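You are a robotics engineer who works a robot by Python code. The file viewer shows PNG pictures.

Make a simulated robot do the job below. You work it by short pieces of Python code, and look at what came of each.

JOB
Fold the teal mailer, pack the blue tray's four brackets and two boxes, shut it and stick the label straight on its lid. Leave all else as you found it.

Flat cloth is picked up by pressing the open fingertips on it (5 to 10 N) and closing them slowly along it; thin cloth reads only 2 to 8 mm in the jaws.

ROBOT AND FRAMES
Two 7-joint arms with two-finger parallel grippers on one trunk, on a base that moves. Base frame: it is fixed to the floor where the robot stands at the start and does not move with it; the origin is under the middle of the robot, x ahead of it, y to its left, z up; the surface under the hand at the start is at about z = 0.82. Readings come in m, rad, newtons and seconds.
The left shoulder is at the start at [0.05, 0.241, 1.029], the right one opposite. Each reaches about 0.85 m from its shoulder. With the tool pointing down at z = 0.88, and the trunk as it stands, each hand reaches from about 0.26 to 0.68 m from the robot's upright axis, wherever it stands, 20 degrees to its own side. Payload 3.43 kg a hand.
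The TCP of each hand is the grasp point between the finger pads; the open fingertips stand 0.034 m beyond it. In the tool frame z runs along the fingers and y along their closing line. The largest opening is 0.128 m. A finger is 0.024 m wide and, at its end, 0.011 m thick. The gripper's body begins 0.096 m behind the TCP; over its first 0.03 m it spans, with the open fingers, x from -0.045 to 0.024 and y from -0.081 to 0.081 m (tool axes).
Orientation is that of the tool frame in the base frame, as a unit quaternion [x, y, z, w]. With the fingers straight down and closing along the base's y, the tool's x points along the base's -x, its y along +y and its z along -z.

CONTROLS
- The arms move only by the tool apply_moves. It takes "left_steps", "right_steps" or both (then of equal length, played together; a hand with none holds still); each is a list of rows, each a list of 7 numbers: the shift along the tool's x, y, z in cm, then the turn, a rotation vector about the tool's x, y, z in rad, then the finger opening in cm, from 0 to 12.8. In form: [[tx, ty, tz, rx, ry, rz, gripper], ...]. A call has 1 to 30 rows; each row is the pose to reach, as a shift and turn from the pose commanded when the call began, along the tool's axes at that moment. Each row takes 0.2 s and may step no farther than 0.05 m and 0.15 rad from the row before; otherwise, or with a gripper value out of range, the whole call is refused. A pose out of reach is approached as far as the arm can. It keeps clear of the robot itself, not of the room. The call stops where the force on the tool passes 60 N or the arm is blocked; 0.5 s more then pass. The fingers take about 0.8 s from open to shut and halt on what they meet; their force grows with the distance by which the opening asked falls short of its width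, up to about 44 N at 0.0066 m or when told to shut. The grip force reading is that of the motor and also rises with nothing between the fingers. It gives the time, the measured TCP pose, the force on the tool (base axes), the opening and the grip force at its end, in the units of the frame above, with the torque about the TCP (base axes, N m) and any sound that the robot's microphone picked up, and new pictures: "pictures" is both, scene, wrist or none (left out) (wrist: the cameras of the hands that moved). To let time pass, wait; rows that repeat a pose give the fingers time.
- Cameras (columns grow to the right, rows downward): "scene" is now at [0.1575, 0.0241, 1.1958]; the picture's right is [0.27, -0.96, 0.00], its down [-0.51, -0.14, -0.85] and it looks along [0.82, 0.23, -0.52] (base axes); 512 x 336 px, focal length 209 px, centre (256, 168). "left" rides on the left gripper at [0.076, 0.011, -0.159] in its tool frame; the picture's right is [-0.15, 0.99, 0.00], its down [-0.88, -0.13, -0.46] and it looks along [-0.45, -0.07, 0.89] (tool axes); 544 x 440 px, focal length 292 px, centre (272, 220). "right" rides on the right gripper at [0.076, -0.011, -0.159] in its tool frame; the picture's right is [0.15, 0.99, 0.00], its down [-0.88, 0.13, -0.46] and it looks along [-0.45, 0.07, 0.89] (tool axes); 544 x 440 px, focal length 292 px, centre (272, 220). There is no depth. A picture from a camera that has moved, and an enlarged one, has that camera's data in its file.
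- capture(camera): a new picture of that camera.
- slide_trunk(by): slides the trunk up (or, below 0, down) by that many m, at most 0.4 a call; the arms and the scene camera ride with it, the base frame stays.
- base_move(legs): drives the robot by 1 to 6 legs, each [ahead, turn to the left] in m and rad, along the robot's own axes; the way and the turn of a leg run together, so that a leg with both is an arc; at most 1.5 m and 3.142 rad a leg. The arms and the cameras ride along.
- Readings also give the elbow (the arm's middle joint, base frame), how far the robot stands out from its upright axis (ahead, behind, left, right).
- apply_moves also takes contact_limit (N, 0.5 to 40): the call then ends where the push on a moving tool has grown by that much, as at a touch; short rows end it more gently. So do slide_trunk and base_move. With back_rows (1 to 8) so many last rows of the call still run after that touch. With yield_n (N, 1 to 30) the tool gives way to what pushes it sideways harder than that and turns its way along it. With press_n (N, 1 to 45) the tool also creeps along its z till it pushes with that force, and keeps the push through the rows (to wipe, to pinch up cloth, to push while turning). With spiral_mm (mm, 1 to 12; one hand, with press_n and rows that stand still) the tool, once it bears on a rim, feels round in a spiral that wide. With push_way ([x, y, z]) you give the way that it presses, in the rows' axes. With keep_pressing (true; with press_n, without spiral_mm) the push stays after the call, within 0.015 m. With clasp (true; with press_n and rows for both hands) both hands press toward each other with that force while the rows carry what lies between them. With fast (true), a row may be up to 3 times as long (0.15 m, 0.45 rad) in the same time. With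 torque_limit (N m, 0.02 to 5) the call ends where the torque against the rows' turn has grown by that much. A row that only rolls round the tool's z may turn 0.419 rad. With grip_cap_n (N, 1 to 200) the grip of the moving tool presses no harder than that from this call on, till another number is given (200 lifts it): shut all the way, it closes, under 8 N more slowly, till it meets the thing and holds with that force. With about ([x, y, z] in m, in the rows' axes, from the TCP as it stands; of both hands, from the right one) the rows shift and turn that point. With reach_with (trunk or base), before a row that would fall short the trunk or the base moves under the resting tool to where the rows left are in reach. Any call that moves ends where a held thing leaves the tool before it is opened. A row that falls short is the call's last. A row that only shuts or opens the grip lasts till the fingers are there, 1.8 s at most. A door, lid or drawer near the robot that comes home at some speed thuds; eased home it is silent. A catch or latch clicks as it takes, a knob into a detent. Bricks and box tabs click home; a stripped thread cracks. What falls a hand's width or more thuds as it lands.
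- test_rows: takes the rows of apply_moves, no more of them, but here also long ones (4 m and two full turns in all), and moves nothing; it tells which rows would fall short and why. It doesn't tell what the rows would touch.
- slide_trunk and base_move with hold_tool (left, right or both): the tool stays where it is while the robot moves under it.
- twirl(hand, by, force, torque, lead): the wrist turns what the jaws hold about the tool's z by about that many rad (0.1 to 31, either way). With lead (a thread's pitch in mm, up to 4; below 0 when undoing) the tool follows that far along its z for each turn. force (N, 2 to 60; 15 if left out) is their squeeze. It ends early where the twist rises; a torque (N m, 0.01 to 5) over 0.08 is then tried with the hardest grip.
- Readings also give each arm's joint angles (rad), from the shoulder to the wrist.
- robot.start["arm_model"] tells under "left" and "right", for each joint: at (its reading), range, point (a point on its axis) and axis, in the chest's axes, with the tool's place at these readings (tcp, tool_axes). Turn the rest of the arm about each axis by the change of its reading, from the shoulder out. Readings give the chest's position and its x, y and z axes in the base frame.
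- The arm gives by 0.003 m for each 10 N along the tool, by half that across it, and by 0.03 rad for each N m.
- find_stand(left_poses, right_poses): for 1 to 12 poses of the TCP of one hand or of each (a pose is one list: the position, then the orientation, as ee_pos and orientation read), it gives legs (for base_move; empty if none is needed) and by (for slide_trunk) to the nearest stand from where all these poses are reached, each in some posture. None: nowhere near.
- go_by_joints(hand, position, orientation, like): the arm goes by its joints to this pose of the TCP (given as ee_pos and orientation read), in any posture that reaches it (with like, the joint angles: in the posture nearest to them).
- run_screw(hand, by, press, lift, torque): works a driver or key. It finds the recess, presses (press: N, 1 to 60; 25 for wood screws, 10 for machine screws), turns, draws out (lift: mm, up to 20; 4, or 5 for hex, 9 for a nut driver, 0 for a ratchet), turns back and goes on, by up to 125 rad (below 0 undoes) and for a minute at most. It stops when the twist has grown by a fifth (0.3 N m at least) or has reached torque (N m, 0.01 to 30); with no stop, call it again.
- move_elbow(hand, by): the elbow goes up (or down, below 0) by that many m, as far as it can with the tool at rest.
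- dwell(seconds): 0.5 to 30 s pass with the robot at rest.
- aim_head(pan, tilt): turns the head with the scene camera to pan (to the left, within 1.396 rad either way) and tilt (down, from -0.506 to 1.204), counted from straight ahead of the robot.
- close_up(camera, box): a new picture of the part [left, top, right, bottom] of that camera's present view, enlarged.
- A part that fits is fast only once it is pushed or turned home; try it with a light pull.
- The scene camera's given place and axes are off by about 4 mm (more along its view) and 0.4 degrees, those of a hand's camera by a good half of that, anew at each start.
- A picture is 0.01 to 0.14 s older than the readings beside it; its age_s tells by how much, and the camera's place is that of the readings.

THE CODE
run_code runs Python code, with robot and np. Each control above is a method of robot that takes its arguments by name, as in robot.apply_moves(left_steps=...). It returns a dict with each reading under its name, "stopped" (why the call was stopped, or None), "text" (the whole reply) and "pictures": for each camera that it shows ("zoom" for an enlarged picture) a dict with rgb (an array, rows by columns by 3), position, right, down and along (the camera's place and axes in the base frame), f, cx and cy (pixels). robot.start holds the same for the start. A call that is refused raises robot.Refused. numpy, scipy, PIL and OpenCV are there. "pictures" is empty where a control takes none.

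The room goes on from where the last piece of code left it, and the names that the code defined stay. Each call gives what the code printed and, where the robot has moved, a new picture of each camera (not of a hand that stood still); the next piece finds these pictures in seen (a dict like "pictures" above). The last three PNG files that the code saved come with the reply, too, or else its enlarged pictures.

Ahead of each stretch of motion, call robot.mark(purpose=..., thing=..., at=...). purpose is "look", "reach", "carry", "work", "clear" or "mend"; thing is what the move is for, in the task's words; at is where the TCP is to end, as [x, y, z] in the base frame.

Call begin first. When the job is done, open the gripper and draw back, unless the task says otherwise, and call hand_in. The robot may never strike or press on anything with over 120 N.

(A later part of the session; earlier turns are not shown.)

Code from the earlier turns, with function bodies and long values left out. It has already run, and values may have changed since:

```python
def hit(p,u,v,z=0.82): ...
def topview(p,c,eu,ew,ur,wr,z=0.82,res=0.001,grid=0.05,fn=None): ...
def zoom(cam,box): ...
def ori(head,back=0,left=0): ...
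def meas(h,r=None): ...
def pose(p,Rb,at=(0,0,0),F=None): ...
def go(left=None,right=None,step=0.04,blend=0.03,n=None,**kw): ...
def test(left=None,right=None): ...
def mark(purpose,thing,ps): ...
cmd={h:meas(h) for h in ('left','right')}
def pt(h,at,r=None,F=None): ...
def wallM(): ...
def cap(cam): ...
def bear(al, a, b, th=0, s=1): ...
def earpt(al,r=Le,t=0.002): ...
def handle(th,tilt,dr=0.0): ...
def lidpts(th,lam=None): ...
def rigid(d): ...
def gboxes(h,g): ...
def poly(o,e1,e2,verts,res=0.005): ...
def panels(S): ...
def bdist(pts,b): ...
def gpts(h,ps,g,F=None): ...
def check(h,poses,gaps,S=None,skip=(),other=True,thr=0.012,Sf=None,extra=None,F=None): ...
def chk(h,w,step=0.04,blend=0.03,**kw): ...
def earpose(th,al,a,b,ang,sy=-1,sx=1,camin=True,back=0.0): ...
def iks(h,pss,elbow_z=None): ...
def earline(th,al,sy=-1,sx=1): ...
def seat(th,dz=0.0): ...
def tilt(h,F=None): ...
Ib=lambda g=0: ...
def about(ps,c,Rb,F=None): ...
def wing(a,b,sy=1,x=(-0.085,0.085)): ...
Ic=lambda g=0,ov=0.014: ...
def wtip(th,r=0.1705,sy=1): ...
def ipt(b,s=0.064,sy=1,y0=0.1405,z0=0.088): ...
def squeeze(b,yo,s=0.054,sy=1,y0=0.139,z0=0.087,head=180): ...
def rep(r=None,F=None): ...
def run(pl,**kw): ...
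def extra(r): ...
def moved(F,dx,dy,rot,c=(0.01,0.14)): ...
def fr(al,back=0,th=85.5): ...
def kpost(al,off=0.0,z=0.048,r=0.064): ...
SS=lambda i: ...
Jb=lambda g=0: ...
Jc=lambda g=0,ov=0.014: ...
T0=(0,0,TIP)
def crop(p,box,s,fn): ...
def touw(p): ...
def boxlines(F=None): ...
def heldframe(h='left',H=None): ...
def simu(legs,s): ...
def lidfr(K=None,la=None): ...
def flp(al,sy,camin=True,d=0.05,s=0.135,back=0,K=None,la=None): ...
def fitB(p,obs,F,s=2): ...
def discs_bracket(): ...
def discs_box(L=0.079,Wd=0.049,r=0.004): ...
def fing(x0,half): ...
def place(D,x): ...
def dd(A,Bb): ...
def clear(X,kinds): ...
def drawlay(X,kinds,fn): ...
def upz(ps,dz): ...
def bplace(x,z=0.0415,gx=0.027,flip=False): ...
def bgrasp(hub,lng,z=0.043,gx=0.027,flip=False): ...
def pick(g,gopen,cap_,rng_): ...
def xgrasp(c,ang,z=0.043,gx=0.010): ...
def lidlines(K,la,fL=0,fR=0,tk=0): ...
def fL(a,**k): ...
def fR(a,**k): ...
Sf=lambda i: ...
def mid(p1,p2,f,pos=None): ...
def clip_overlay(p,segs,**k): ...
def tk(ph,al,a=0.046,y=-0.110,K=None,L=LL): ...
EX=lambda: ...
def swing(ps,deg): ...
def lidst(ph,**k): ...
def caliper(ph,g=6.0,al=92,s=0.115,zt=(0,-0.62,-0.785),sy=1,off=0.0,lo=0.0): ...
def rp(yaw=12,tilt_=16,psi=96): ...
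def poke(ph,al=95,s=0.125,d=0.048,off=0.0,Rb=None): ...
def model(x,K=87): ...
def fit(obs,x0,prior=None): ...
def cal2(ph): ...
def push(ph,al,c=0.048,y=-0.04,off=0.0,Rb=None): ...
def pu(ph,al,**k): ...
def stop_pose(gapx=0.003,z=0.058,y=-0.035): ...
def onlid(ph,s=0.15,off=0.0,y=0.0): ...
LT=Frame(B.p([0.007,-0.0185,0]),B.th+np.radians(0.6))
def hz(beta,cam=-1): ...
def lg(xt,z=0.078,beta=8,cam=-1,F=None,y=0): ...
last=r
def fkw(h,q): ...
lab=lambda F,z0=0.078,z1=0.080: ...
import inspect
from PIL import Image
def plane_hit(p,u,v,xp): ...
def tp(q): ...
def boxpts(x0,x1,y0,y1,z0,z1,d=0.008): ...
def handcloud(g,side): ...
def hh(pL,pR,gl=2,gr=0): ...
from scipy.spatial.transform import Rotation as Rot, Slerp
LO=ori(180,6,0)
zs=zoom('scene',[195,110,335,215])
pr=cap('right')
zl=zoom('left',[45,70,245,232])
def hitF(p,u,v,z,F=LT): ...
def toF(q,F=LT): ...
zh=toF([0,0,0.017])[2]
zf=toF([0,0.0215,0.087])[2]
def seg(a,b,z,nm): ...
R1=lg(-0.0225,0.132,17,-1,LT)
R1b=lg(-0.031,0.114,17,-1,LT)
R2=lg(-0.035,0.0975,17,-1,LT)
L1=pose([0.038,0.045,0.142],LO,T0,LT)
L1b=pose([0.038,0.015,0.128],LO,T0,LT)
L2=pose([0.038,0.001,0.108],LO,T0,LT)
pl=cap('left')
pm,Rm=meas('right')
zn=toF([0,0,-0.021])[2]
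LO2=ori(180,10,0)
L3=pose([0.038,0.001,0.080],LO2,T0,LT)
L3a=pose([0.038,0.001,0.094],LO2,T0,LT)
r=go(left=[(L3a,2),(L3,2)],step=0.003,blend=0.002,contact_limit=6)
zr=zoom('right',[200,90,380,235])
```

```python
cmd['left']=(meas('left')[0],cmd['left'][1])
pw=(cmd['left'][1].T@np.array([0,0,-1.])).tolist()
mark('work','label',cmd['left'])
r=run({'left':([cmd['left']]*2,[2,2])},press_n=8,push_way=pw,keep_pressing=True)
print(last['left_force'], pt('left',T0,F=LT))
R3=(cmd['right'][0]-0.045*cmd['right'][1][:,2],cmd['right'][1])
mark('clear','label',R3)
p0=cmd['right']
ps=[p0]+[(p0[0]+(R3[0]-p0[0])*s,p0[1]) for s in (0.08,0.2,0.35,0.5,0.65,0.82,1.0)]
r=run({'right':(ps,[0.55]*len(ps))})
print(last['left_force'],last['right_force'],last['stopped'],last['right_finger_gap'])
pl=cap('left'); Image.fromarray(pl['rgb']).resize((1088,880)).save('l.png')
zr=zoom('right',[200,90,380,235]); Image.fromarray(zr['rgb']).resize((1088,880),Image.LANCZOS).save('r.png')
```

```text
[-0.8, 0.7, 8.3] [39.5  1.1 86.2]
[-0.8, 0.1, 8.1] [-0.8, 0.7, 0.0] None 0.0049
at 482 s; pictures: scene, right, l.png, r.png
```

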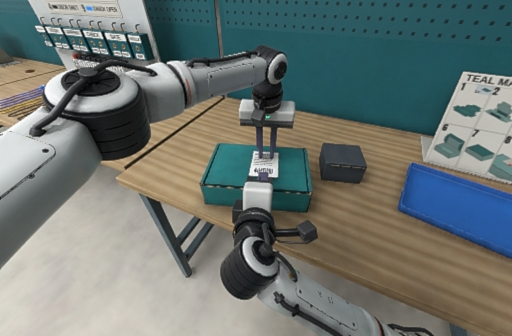

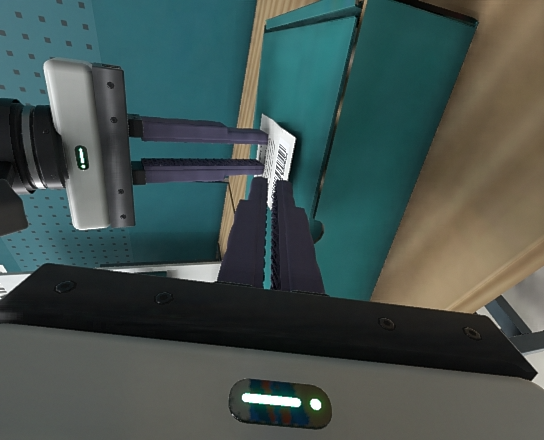

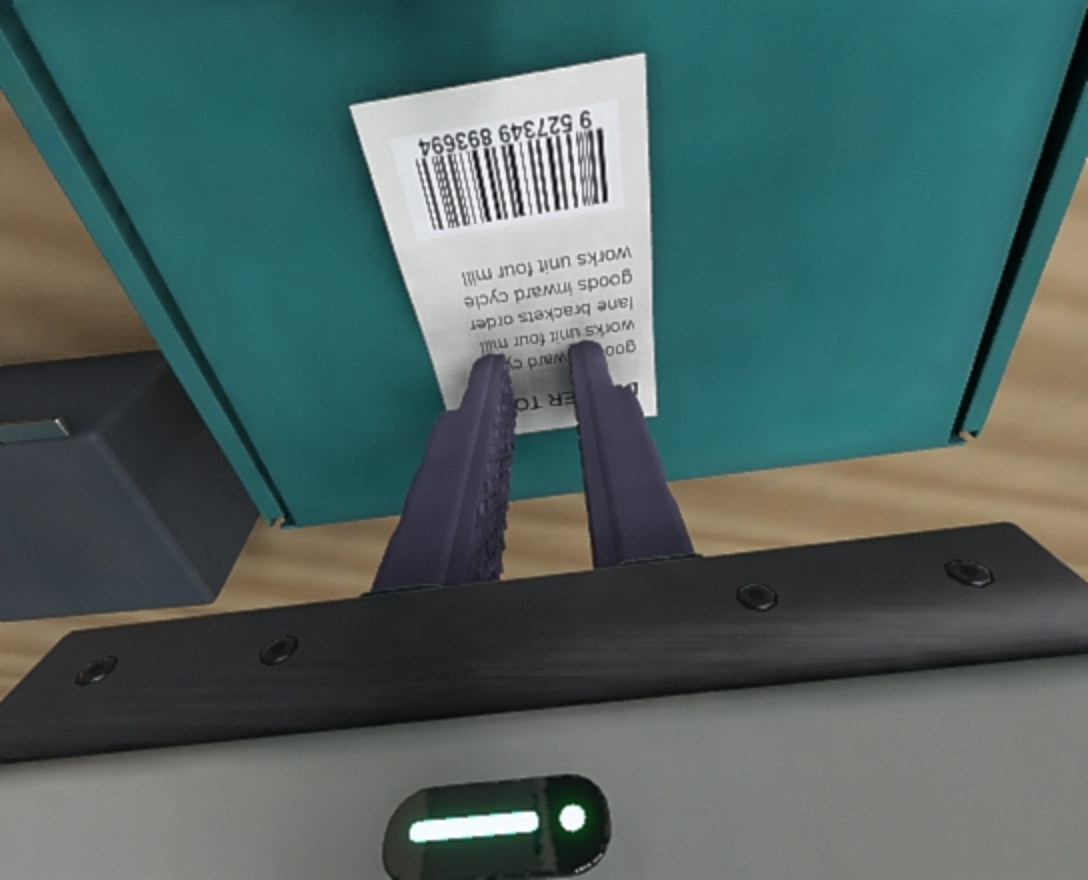

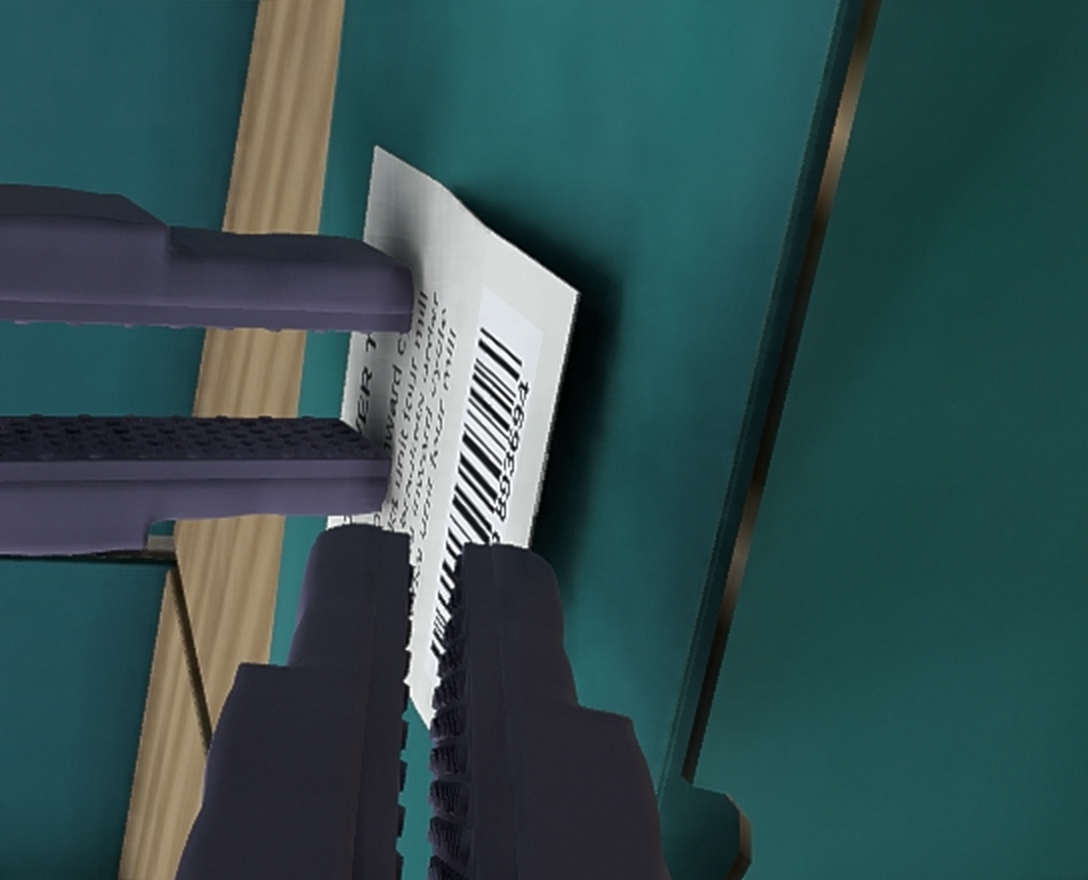

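```python
cmd['left']=(meas('left')[0],cmd['left'][1])
LO3=ori(180,3,0); LO4=ori(180,0,0)
La=pose([0.0385,0.001,0.100],LO2,T0,LT); Lb=pose([0.004,0.0015,0.103],LO3,T0,LT)
R4=lg(-0.135,0.15,17,-1,LT,-0.03)
r=test(left=[(La,2),(Lb,2),(pose([0.004,0.0015,0.08],LO3,T0,LT),2),(pose([-0.036,0.0015,0.078],LO4,T0,LT),2)])
assert 'every row' in r['text']
r=test(right=[(R4,0.55)]); assert 'every row' in r['text']
mark('work','label',pose([0.004,0.0015,0.085],LO3,T0,LT))
Rm_=(cmd['right'][0]+0.3*(R4[0]-cmd['right'][0]),R4[1])
r=go(left=[(La,2),(Lb,2)],right=[(Rm_,0.55),(R4,0.55)],step=0.014,blend=0.004)
print(pt('left',T0,F=LT), last['left_force'])
zr=zoom('right',[200,90,380,235]); Image.fromarray(zr['rgb']).resize((1088,880),Image.LANCZOS).save('r.png')
```

```text
every row is in reach
every row is in reach
t 484.0 stopped: None
 l box [9.1, -19.4, 133.1] F [-0.5, 0.9, 0.1] T [-0.01, -0.01, -0.02] gap 0.0205 gf 0.1 q [1.72, -0.04, -1.76, 0.68, 1.79, -1.52, 0.7]
 r box [-158.0, -51.4, 161.1] F [-0.2, -0.7, 0.4] T [0.0, -0.01, 0.02] gap 0.0049 gf 0.1 q [0.45, 0.04, -1.15, 2.22, -0.73, -1.72, -0.7]
[ 3.9 -1.  99.1] [-0.4, 0.9, 0.1]
at 484 s; pictures: scene, right, left, r.png
```

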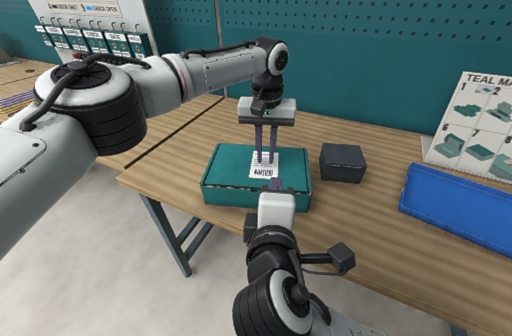

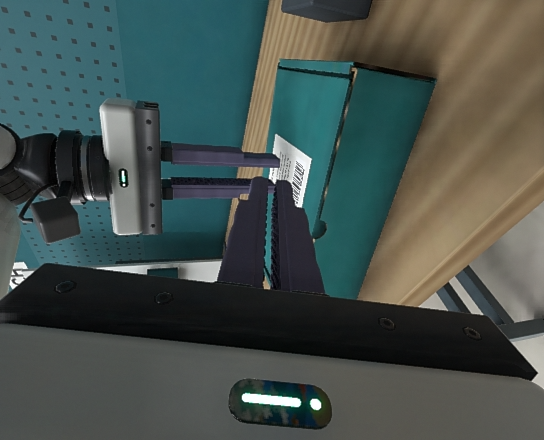

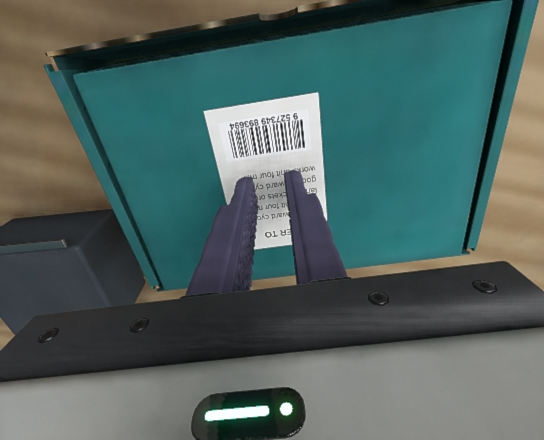

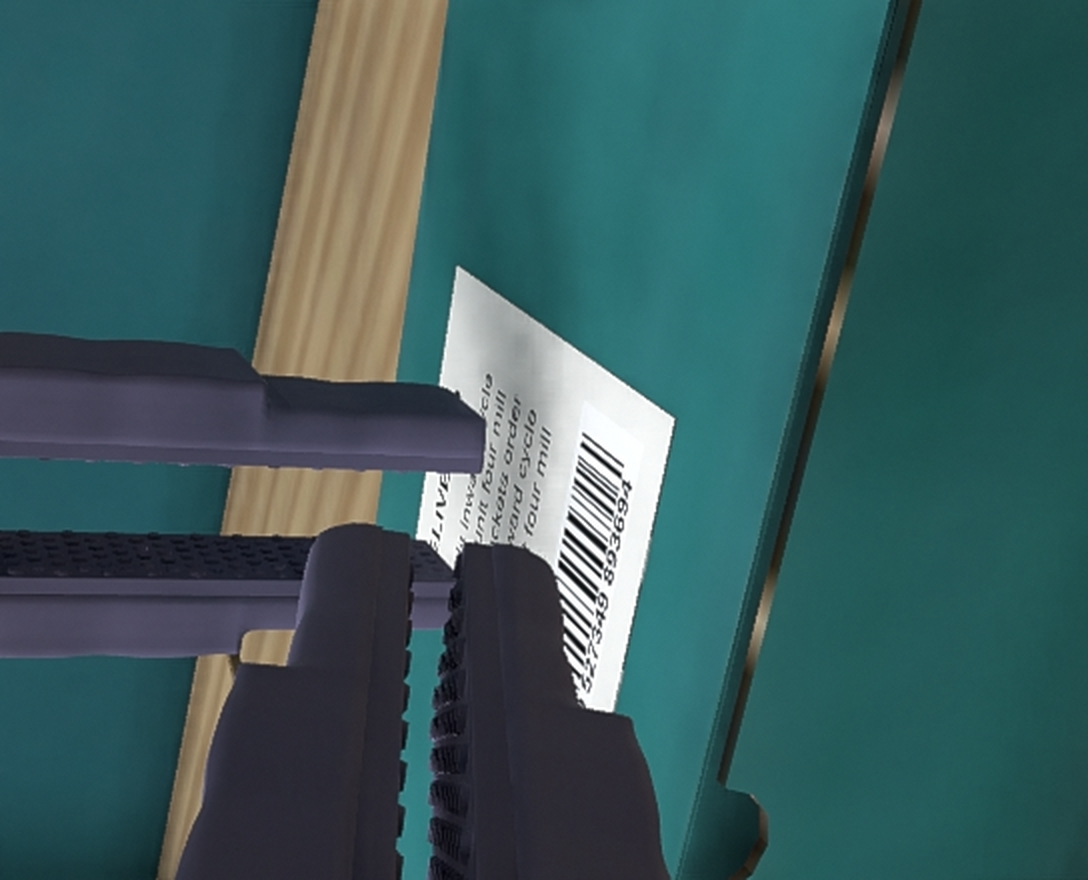

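```python
def press_here(n=9,down=0.010):
    p,R=cmd['left']
    pw=(R.T@np.array([0,0,-1.])).tolist()
    ps=[(p+np.array([0,0,-down*s]),R) for s in (0.5,0.85,1.0,1.0,1.0)]
    r=run({'left':(ps,[2]*5)},press_n=n,push_way=pw)
    print('pressed',last['left_force'],last.get('left_mean force'),pt('left',T0,F=LT),last['stopped'])
    cmd['left']=(meas('left')[0],R)
cmd['left']=(meas('left')[0],cmd['left'][1])
mark('work','label',pose([0.004,0.0,0.0845],LO3,T0,LT))
r=go(left=[(pose([0.004,0.001,0.088],LO3,T0,LT),2)],step=0.006)
p,R=cmd['left']; pw=(R.T@np.array([0,0,-1.])).tolist()
r=run({'left':([cmd['left']]*3,[2]*3)},press_n=9,push_way=pw)
print('pressed',last['left_force'],last.get('left_mean force'),pt('left',T0,F=LT),last['stopped'])
print(last['text'][:600])
```

```text
t 484.9 stopped: None
 l box [7.9, -15.7, 123.0] F [0.1, -0.3, -0.1] T [-0.01, -0.01, -0.04] gap 0.0205 gf 0.1 q [1.7, -0.03, -1.77, 0.69, 1.78, -1.51, 0.7]
 r box [-158.3, -51.7, 161.2] F [1.2, -0.2, 0.2] T [0.0, 0.0, -0.01] gap 0.0049 gf 0.1 q [0.45, 0.04, -1.15, 2.22, -0.73, -1.72, -0.7]
Traceback (most recent call last):
  File "code191", line 12, in <module>
    r=run({'left':([cmd['left']]*3,[2]*3)},press_n=9,push_way=pw)
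  File "code77", line 4, in run
    r=_run(pl,**kw); LOG.append(r['text']); extra(r); return r
  File "code12", line 88, in run
    args={h+'_steps':torows(h,v[0][i:j],v[1][i:j]) for h,v in pl.items()}
                     ~~~~~~^^^^^^^^^^^^^^^^^^^^^^^
  File "code12", line 28, in torows
    rows.append([float(x) for x in list(R0.T@(p-p0)*100)+list(R.from_matrix(R0.T@Rm).as_rotvec())+[min(12.8,max(0,g))]])
                                                              ^^^^^^^^^^^^^
AttributeError: 'numpy.ndarray' object has no attribute 'from_matrix'
at 485 s; pictures: scene, left
```

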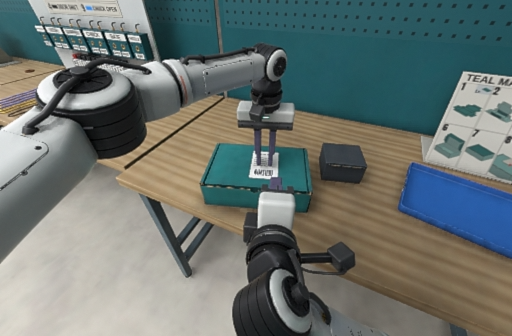

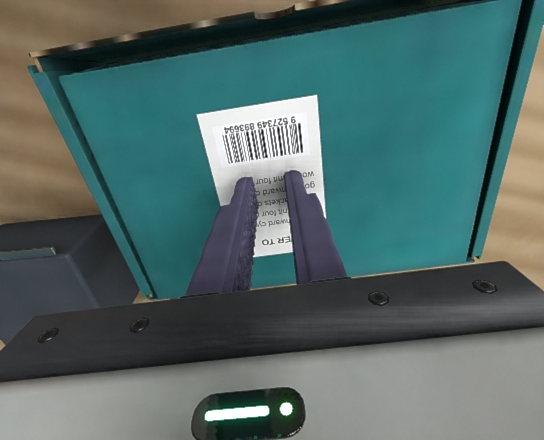

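```python
R=Rot
def press_now(n=9):
    pw_=(cmd['left'][1].T@np.array([0,0,-1.])).tolist()
    run({'left':([cmd['left']]*3,[2]*3)},press_n=n,push_way=pw_)
    print('pressed',last['left_force'],last.get('left_mean force'),pt('left',T0,F=LT),last['stopped'])
    cmd['left']=(meas('left')[0],cmd['left'][1])
press_now()
print(last['text'][:500])
```

```text
pressed [-0.6, 0.2, 10.9] [-0.29, 0.36, 5.29] [ 3.7  3.3 84.3] None
t: 485.8
left_ee_pos: [0.6763, 0.0666, 0.9382]
left_orientation: [0.037, 0.999, 0.0, 0.028]
left_force: [-0.6, 0.2, 10.9]
left_mean force: [-0.29, 0.36, 5.29]
left_torque: [0.06, 0.12, -0.03]
left_finger_gap: 0.0205
left_grip_force: 0.1
left_joint angles: [1.696, -0.031, -1.766, 0.689, 1.77, -1.501, 0.698]
left_elbow: [0.4355, 0.2603, 1.1752]
right_ee_pos: [0.507, 0.0451, 0.9813]
right_orientation: [-0.547, 0.589, -0.435, 0.407]
right_force: [0.4, 0.6, 1.0]
right_mean force: [-0.09, -0.11, -0.01
at 486 s; pictures: scene, left
```

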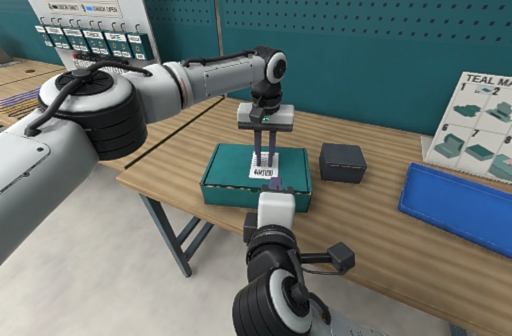

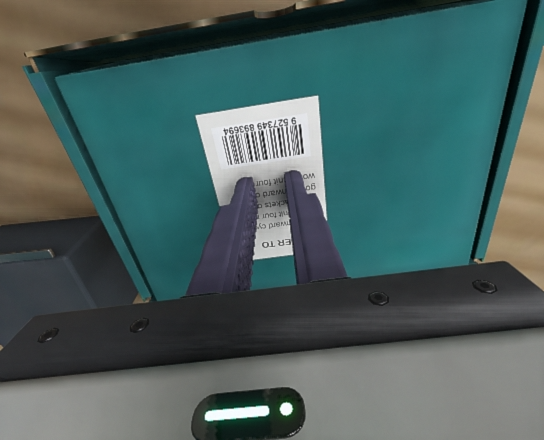

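```python
mark('work','label',pose([-0.037,0.002,0.083],LO4,T0,LT))
r=go(left=[(pose([0.003,0.003,0.101],LO3,T0,LT),2),(pose([-0.035,0.002,0.101],LO4,T0,LT),2),(pose([-0.037,0.002,0.090],LO4,T0,LT),2)],step=0.011,blend=0.006)
print(pt('left',T0,F=LT))
pw_=(cmd['left'][1].T@np.array([0,0,-1.])).tolist()
run({'left':([cmd['left']]*4,[2]*4)},press_n=9,push_way=pw_)
print('pressed',last['left_force'],last.get('left_mean force'),pt('left',T0,F=LT),last['stopped'])
cmd['left']=(meas('left')[0],cmd['left'][1])
zr=zoom('right',[200,90,380,235]); Image.fromarray(zr['rgb']).resize((1088,880),Image.LANCZOS).save('r.png')
```

```text
t 487.8 stopped: None
 l box [-28.3, -17.6, 117.8] F [0.1, 0.1, 0.1] T [0.0, -0.01, 0.0] gap 0.0205 gf 0.0 q [1.71, 0.06, -1.73, 0.91, 1.78, -1.54, 0.83]
 r box [-158.7, -51.7, 160.3] F [-0.5, 0.3, -0.4] T [0.01, 0.0, 0.0] gap 0.0049 gf 0.1 q [0.45, 0.04, -1.15, 2.22, -0.73, -1.72, -0.7]
[-35.5   1.2  83.8]
pressed [-1.9, 1.4, 9.4] [-0.9, 0.97, 6.9] [-35.2   1.1  83.6] None
at 489 s; pictures: scene, left, r.png
```

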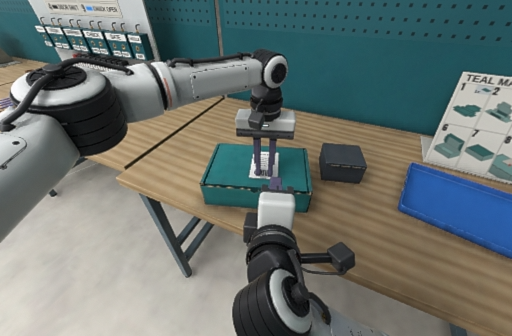

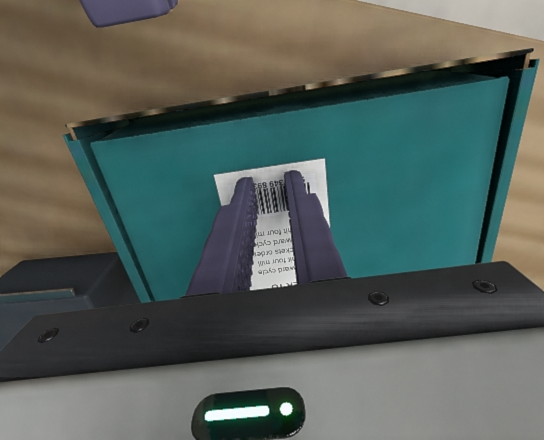

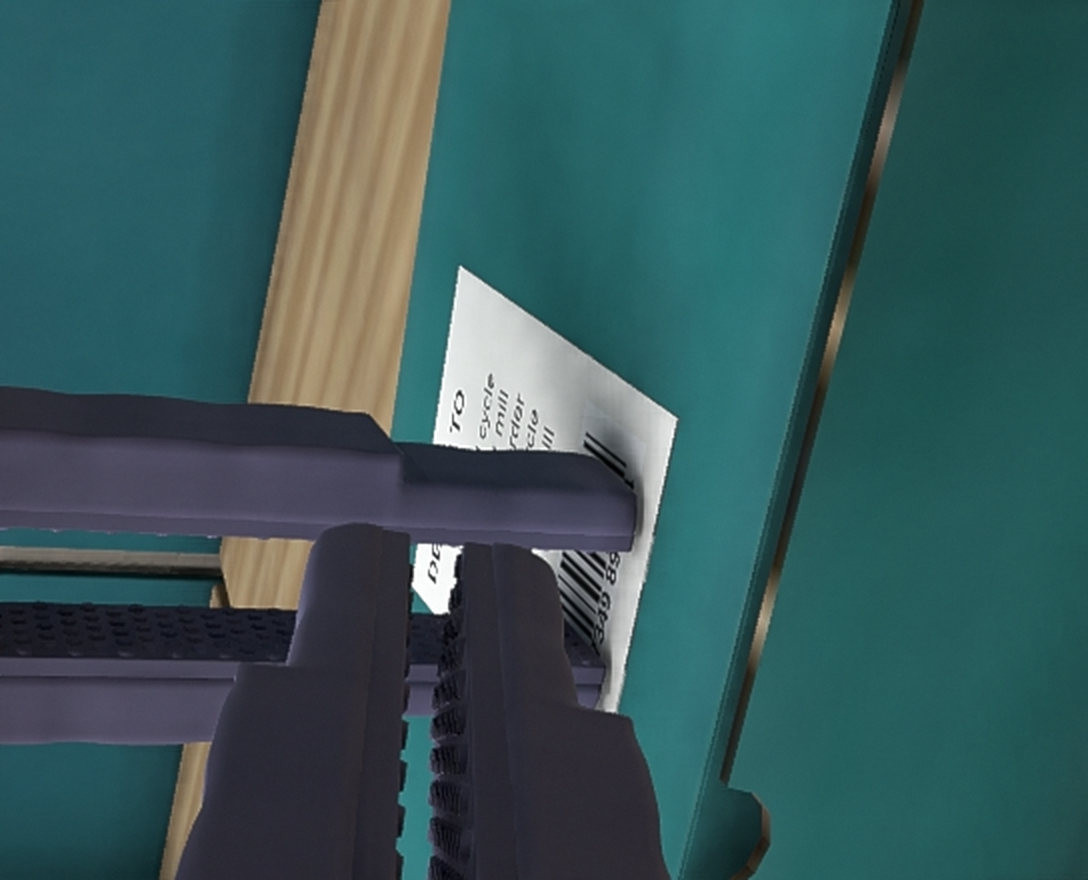

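```python
LO5=ori(180,12,0)
W=[(pose([-0.034,0.001,0.104],LO4,T0,LT),2),(pose([0.052,0.002,0.108],LO5,T0,LT),3.2),(pose([0.055,0.002,0.098],LO5,T0,LT),3.2)]
r=test(left=W+[(pose([0.055,0.002,0.084],LO5,T0,LT),3.2)])
assert 'every row' in r['text']
print(hh(W[-1][0],cmd['right']))
mark('work','label',pose([0.055,0.002,0.087],LO5,T0,LT))
r=go(left=W,step=0.016,blend=0.008)
print(pt('left',T0,F=LT))
pw_=(cmd['left'][1].T@np.array([0,0,-1.])).tolist()
run({'left':([cmd['left']]*5,[3.2]*5)},press_n=9,push_way=pw_)
print('pressed',last['left_force'],last.get('left_mean force'),pt('left',T0,F=LT),last['stopped'])
cmd['left']=(meas('left')[0],cmd['left'][1])
zr=zoom('right',[200,90,380,235]); Image.fromarray(zr['rgb']).resize((1088,880),Image.LANCZOS).save('r.png')
```

```text
every row is in reach
0.09837538629447261
t 491.0 stopped: None
 l box [55.1, -17.1, 126.2] F [0.0, -0.1, -0.3] T [0.02, 0.02, 0.02] gap 0.0314 gf 0.0 q [1.67, -0.1, -1.72, 0.54, 1.64, -1.42, 0.63]
 r box [-158.3, -51.4, 160.5] F [0.3, 0.9, 0.0] T [-0.02, -0.04, -0.03] gap 0.0049 gf 0.1 q [0.45, 0.04, -1.15, 2.22, -0.73, -1.72, -0.7]
[55.   0.9 92.9]
pressed [-0.5, 0.1, 9.4] [-0.26, 0.12, 5.51] [54.   1.2 87.5] None
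at 492 s; pictures: scene, left, r.png
```

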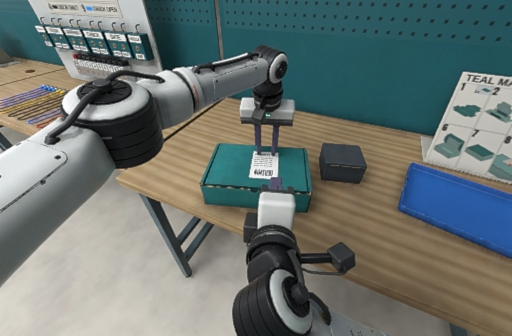

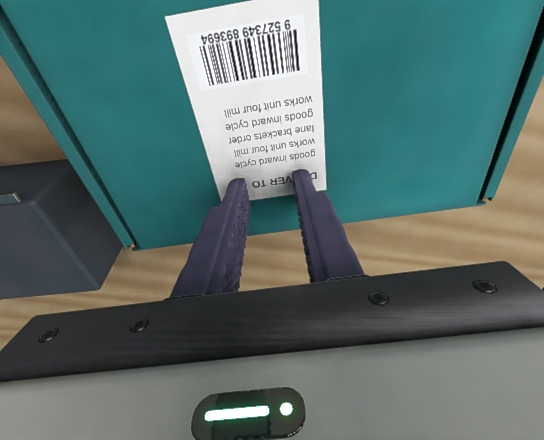

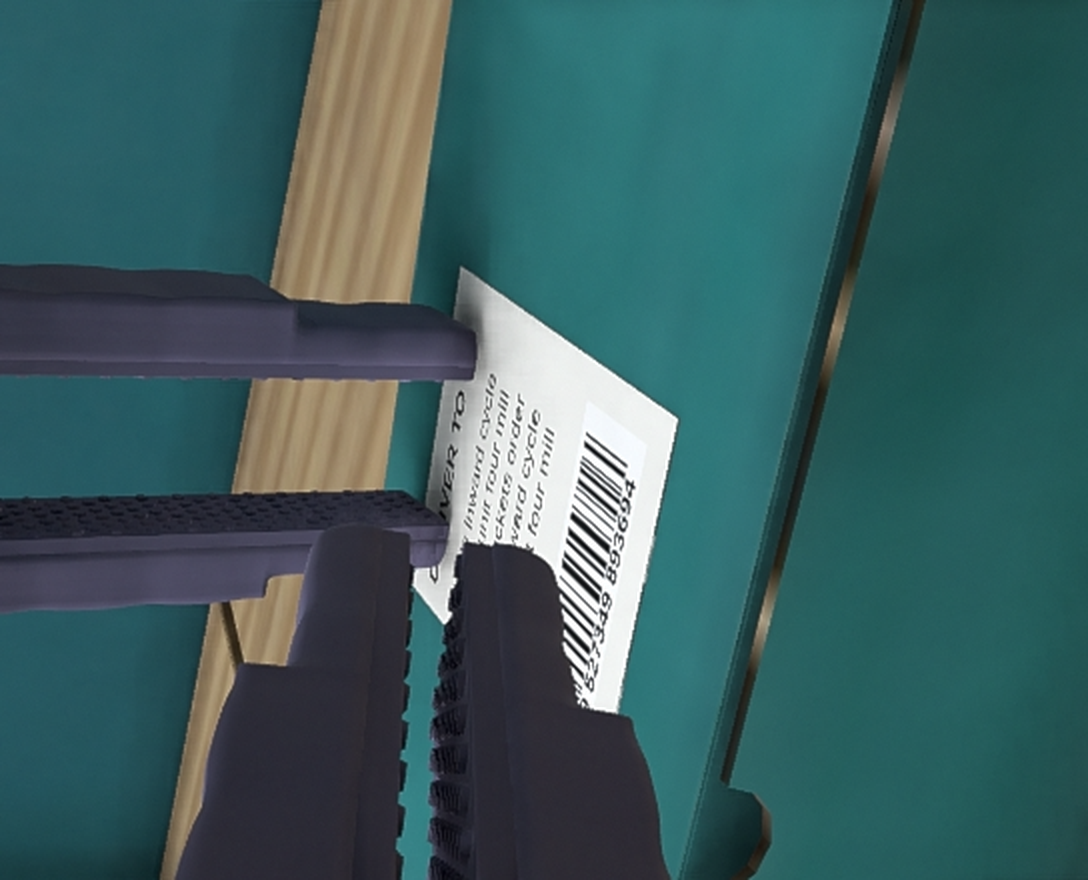

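```python
Lu=pose([0.05,0.002,0.125],LO5,T0,LT); Le=pose([-0.03,0.10,0.25],ori(180,8,0),T0,LT)
Re=lg(-0.16,0.20,20,-1,LT,-0.15)
Ru=(cmd['right'][0]+0.2*(Re[0]-cmd['right'][0]),cmd['right'][1])
r=test(left=[(Lu,3.2),(Le,7)],right=[(Ru,1.5),(Re,7)])
assert 'every row' in r['text']
print(hh(Le,Re,7,7))
mark('clear','label',Le)
r=go(left=[(Lu,3.2),(Le,7)],right=[(Ru,1.5),(Re,7)],step=0.025,blend=0.02)
pl=cap('left'); Image.fromarray(pl['rgb']).resize((1088,880)).save('l.png')
zs=zoom('scene',[190,125,330,217]); Image.fromarray(zs['rgb']).resize((1024,672),Image.LANCZOS).save('z2.png')
pr=cap('right'); Image.fromarray(pr['rgb']).resize((1088,880)).save('r.png')
```

```text
right hand would fall short: row 2 (row 2: joint 4 at its end (1 is at the shoulder); short by 0.043 m and 0.017 rad; the last pose is in reach with the trunk moved by -0.2 m; with reach_with the robot looks for a place from which the rows are in reach)
Traceback (most recent call last):
  File "code195", line 5, in <module>
    assert 'every row' in r['text']
           ^^^^^^^^^^^^^^^^^^^^^^^^
AssertionError
at 492 s; pictures: scene
```

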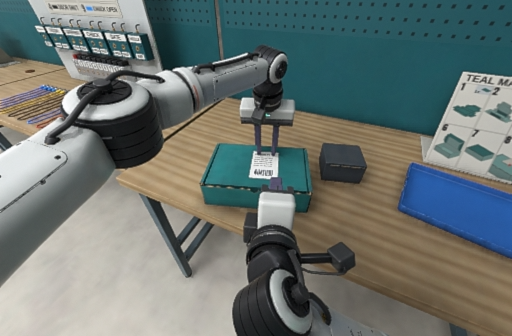

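```python
ok=None
for (x_,z_,b_,y_) in [(-0.135,0.19,24,-0.13),(-0.13,0.18,24,-0.12),(-0.12,0.18,24,-0.14)]:
    Re=lg(x_,z_,b_,-1,LT,y_)
    Ru=(cmd['right'][0]+0.2*(Re[0]-cmd['right'][0]),cmd['right'][1])
    r=test(left=[(Lu,3.2),(Le,7)],right=[(Ru,1.5),(Re,7)])
    if 'every row' in r['text']: ok=(x_,z_,b_,y_); break
assert ok; print(ok,hh(Le,Re,7,7))
mark('clear','label',Le)
r=go(left=[(Lu,3.2),(Le,7)],right=[(Ru,1.5),(Re,7)],step=0.025,blend=0.02)
pl=cap('left'); Image.fromarray(pl['rgb']).resize((1088,880)).save('l.png')
zs=zoom('scene',[190,125,330,217]); Image.fromarray(zs['rgb']).resize((1024,672),Image.LANCZOS).save('z2.png')
pr=cap('right'); Image.fromarray(pr['rgb']).resize((1088,880)).save('r.png')
```

```text
every row is in reach
(-0.135, 0.19, 24, -0.13) 0.1814111624896974
t 495.0 stopped: None
 l box [-29.7, 81.2, 279.2] F [0.3, -0.9, -0.5] T [0.02, -0.03, -0.03] gap 0.0726 gf 0.0 q [1.95, 0.34, -1.59, 1.12, 1.75, -1.72, 0.78]
 r box [-155.3, -151.0, 204.1] F [-0.2, -0.2, 0.6] T [0.02, -0.01, 0.0] gap 0.0696 gf 0.1 q [0.5, 0.16, -0.83, 2.51, -0.39, -1.91, -0.93]
at 495 s; pictures: scene, right, left, l.png, z2.png, r.png
```

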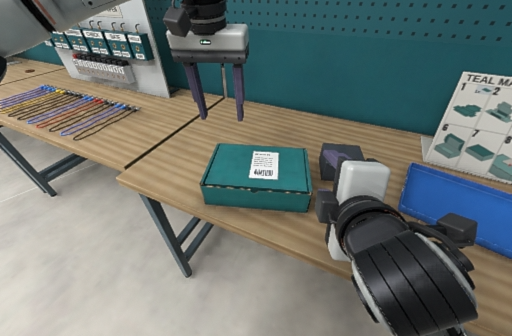

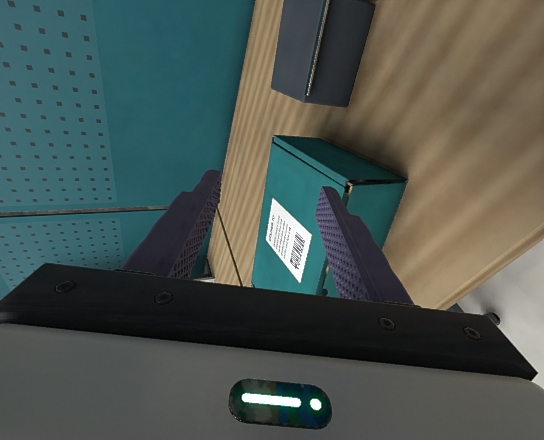

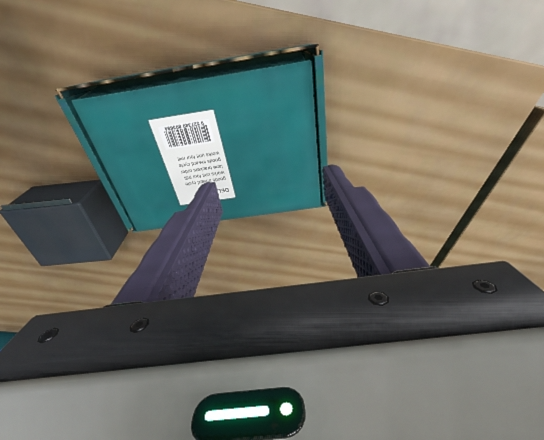

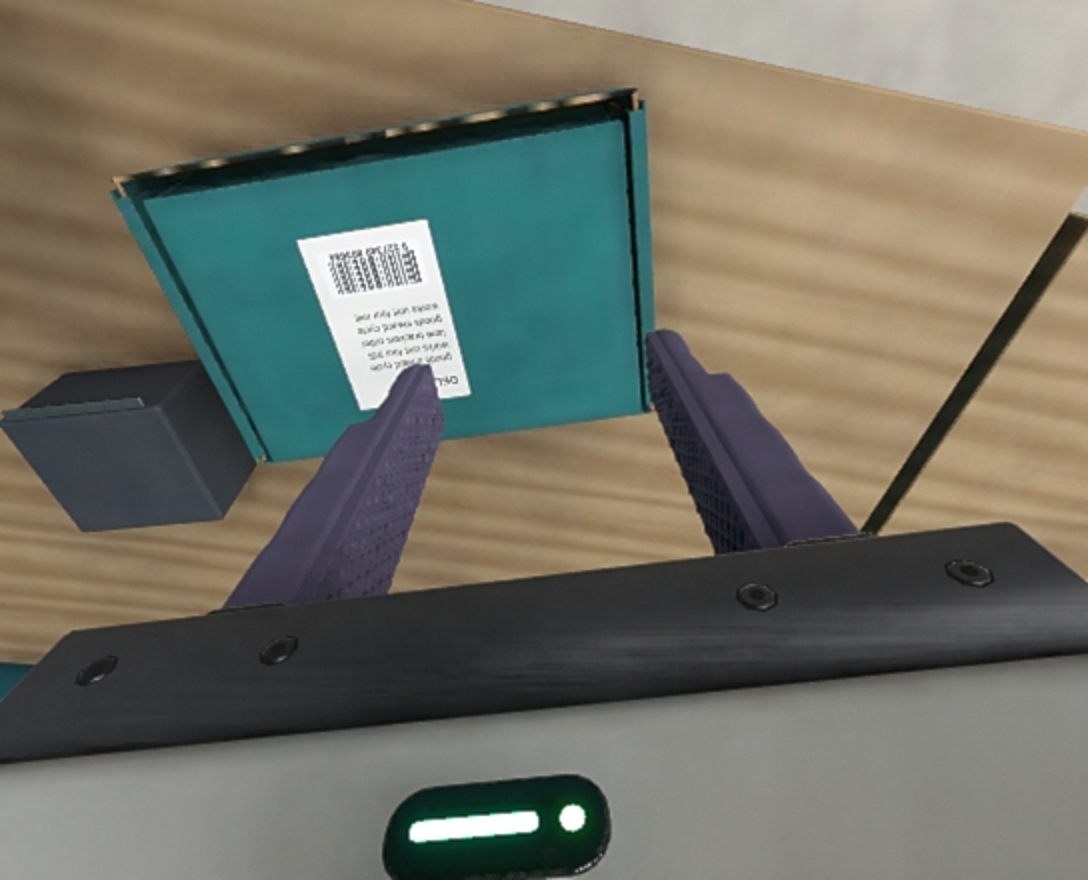

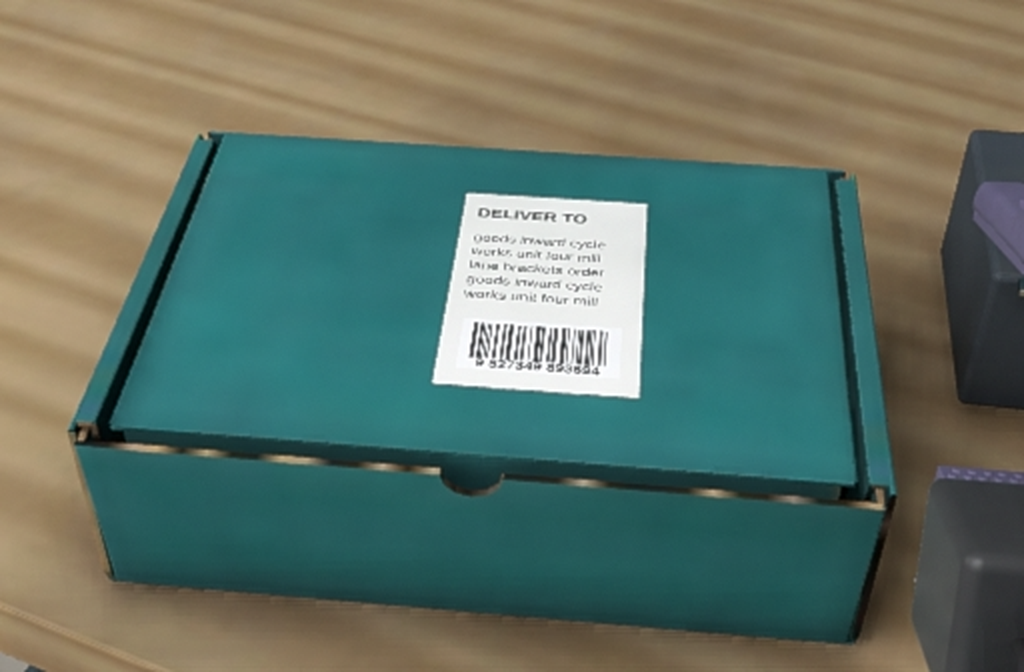

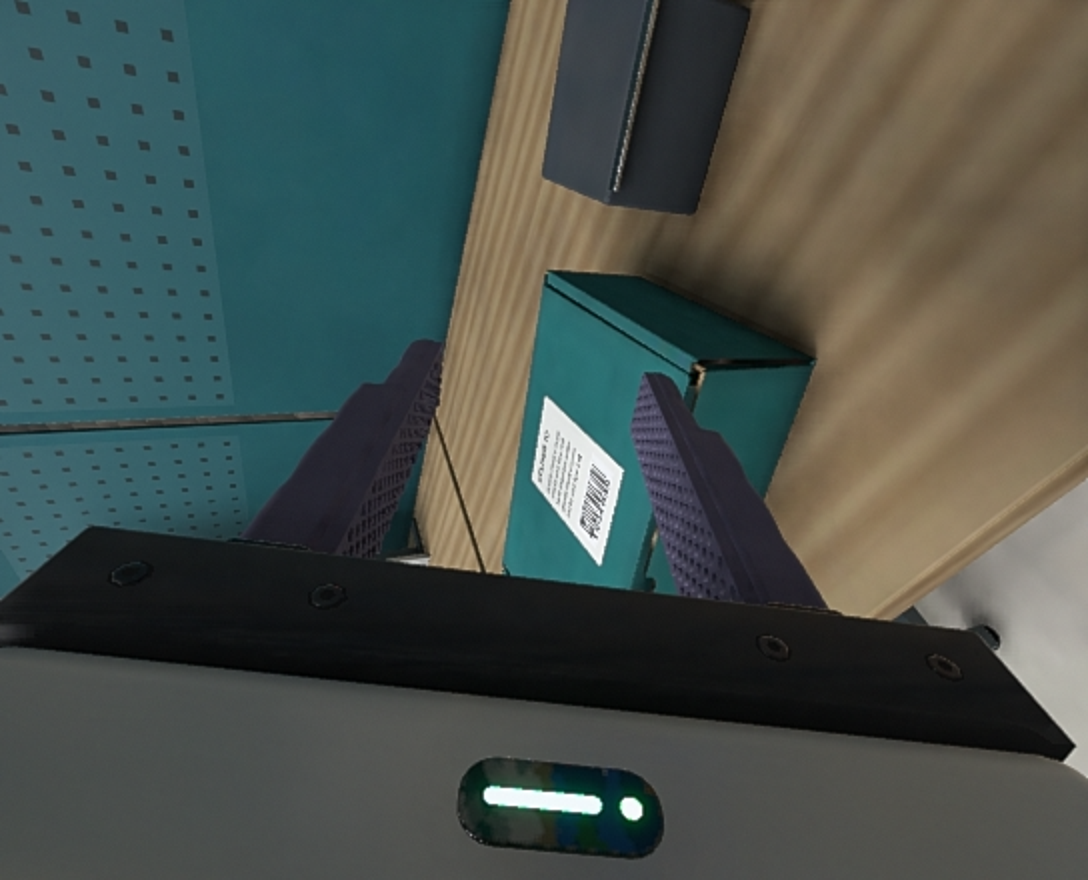

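```python
def segp(p,a,b,za,zb,nm):
    A=hitF(p,a[0]/2,a[1]/2,za); Bq=hitF(p,b[0]/2,b[1]/2,zb); d=Bq-A
    print(nm,np.round(A*1000,1),np.round(Bq*1000,1),'len',round(np.linalg.norm(d)*1000,1),'ang',round(np.degrees(np.arctan2(d[1],d[0])),2))
segp(zs,(640,398),(433,383),0.083,0.083,'label near')
segp(zs,(648,204),(466,193),0.0865,0.0865,'label far')
segp(zs,(829,171),(225,133),0.0875,0.0875,'lid rear')
segp(zs,(856,486),(111,428),0.082,0.082,'lid front')
segp(pl,(297,239),(427,219),0.083,0.083,'L label near')
segp(pl,(143,201),(623,120),0.082,0.082,'L lid front')
zt=zoom('scene',[380,60,512,270]); Image.fromarray(zt['rgb']).save('z.png')
```

```text
label near [-49.7 -39.5  83. ] [-49.9  37.   83. ] len 76.5 ang 90.16
label far [ 63.9 -39.3  86.5] [63.5 37.7 86.5] len 77.0 ang 90.36
lid rear [  94.5 -116.3   87.5] [ 95.  149.4  87.5] len 265.7 ang 89.9
lid front [ -84.3 -115.1   82. ] [-84.4 149.3  82. ] len 264.5 ang 90.02
L label near [-56.  -33.5  83. ] [-55.6  42.7  83. ] len 76.1 ang 89.74
L lid front [ -88.  -109.3   82. ] [-88.5 155.5  82. ] len 264.8 ang 90.1
at 495 s; pictures: z.png
```

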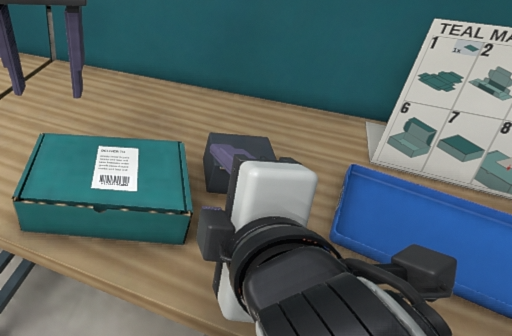

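Request:
hand_in()

```text
Handed in.
```

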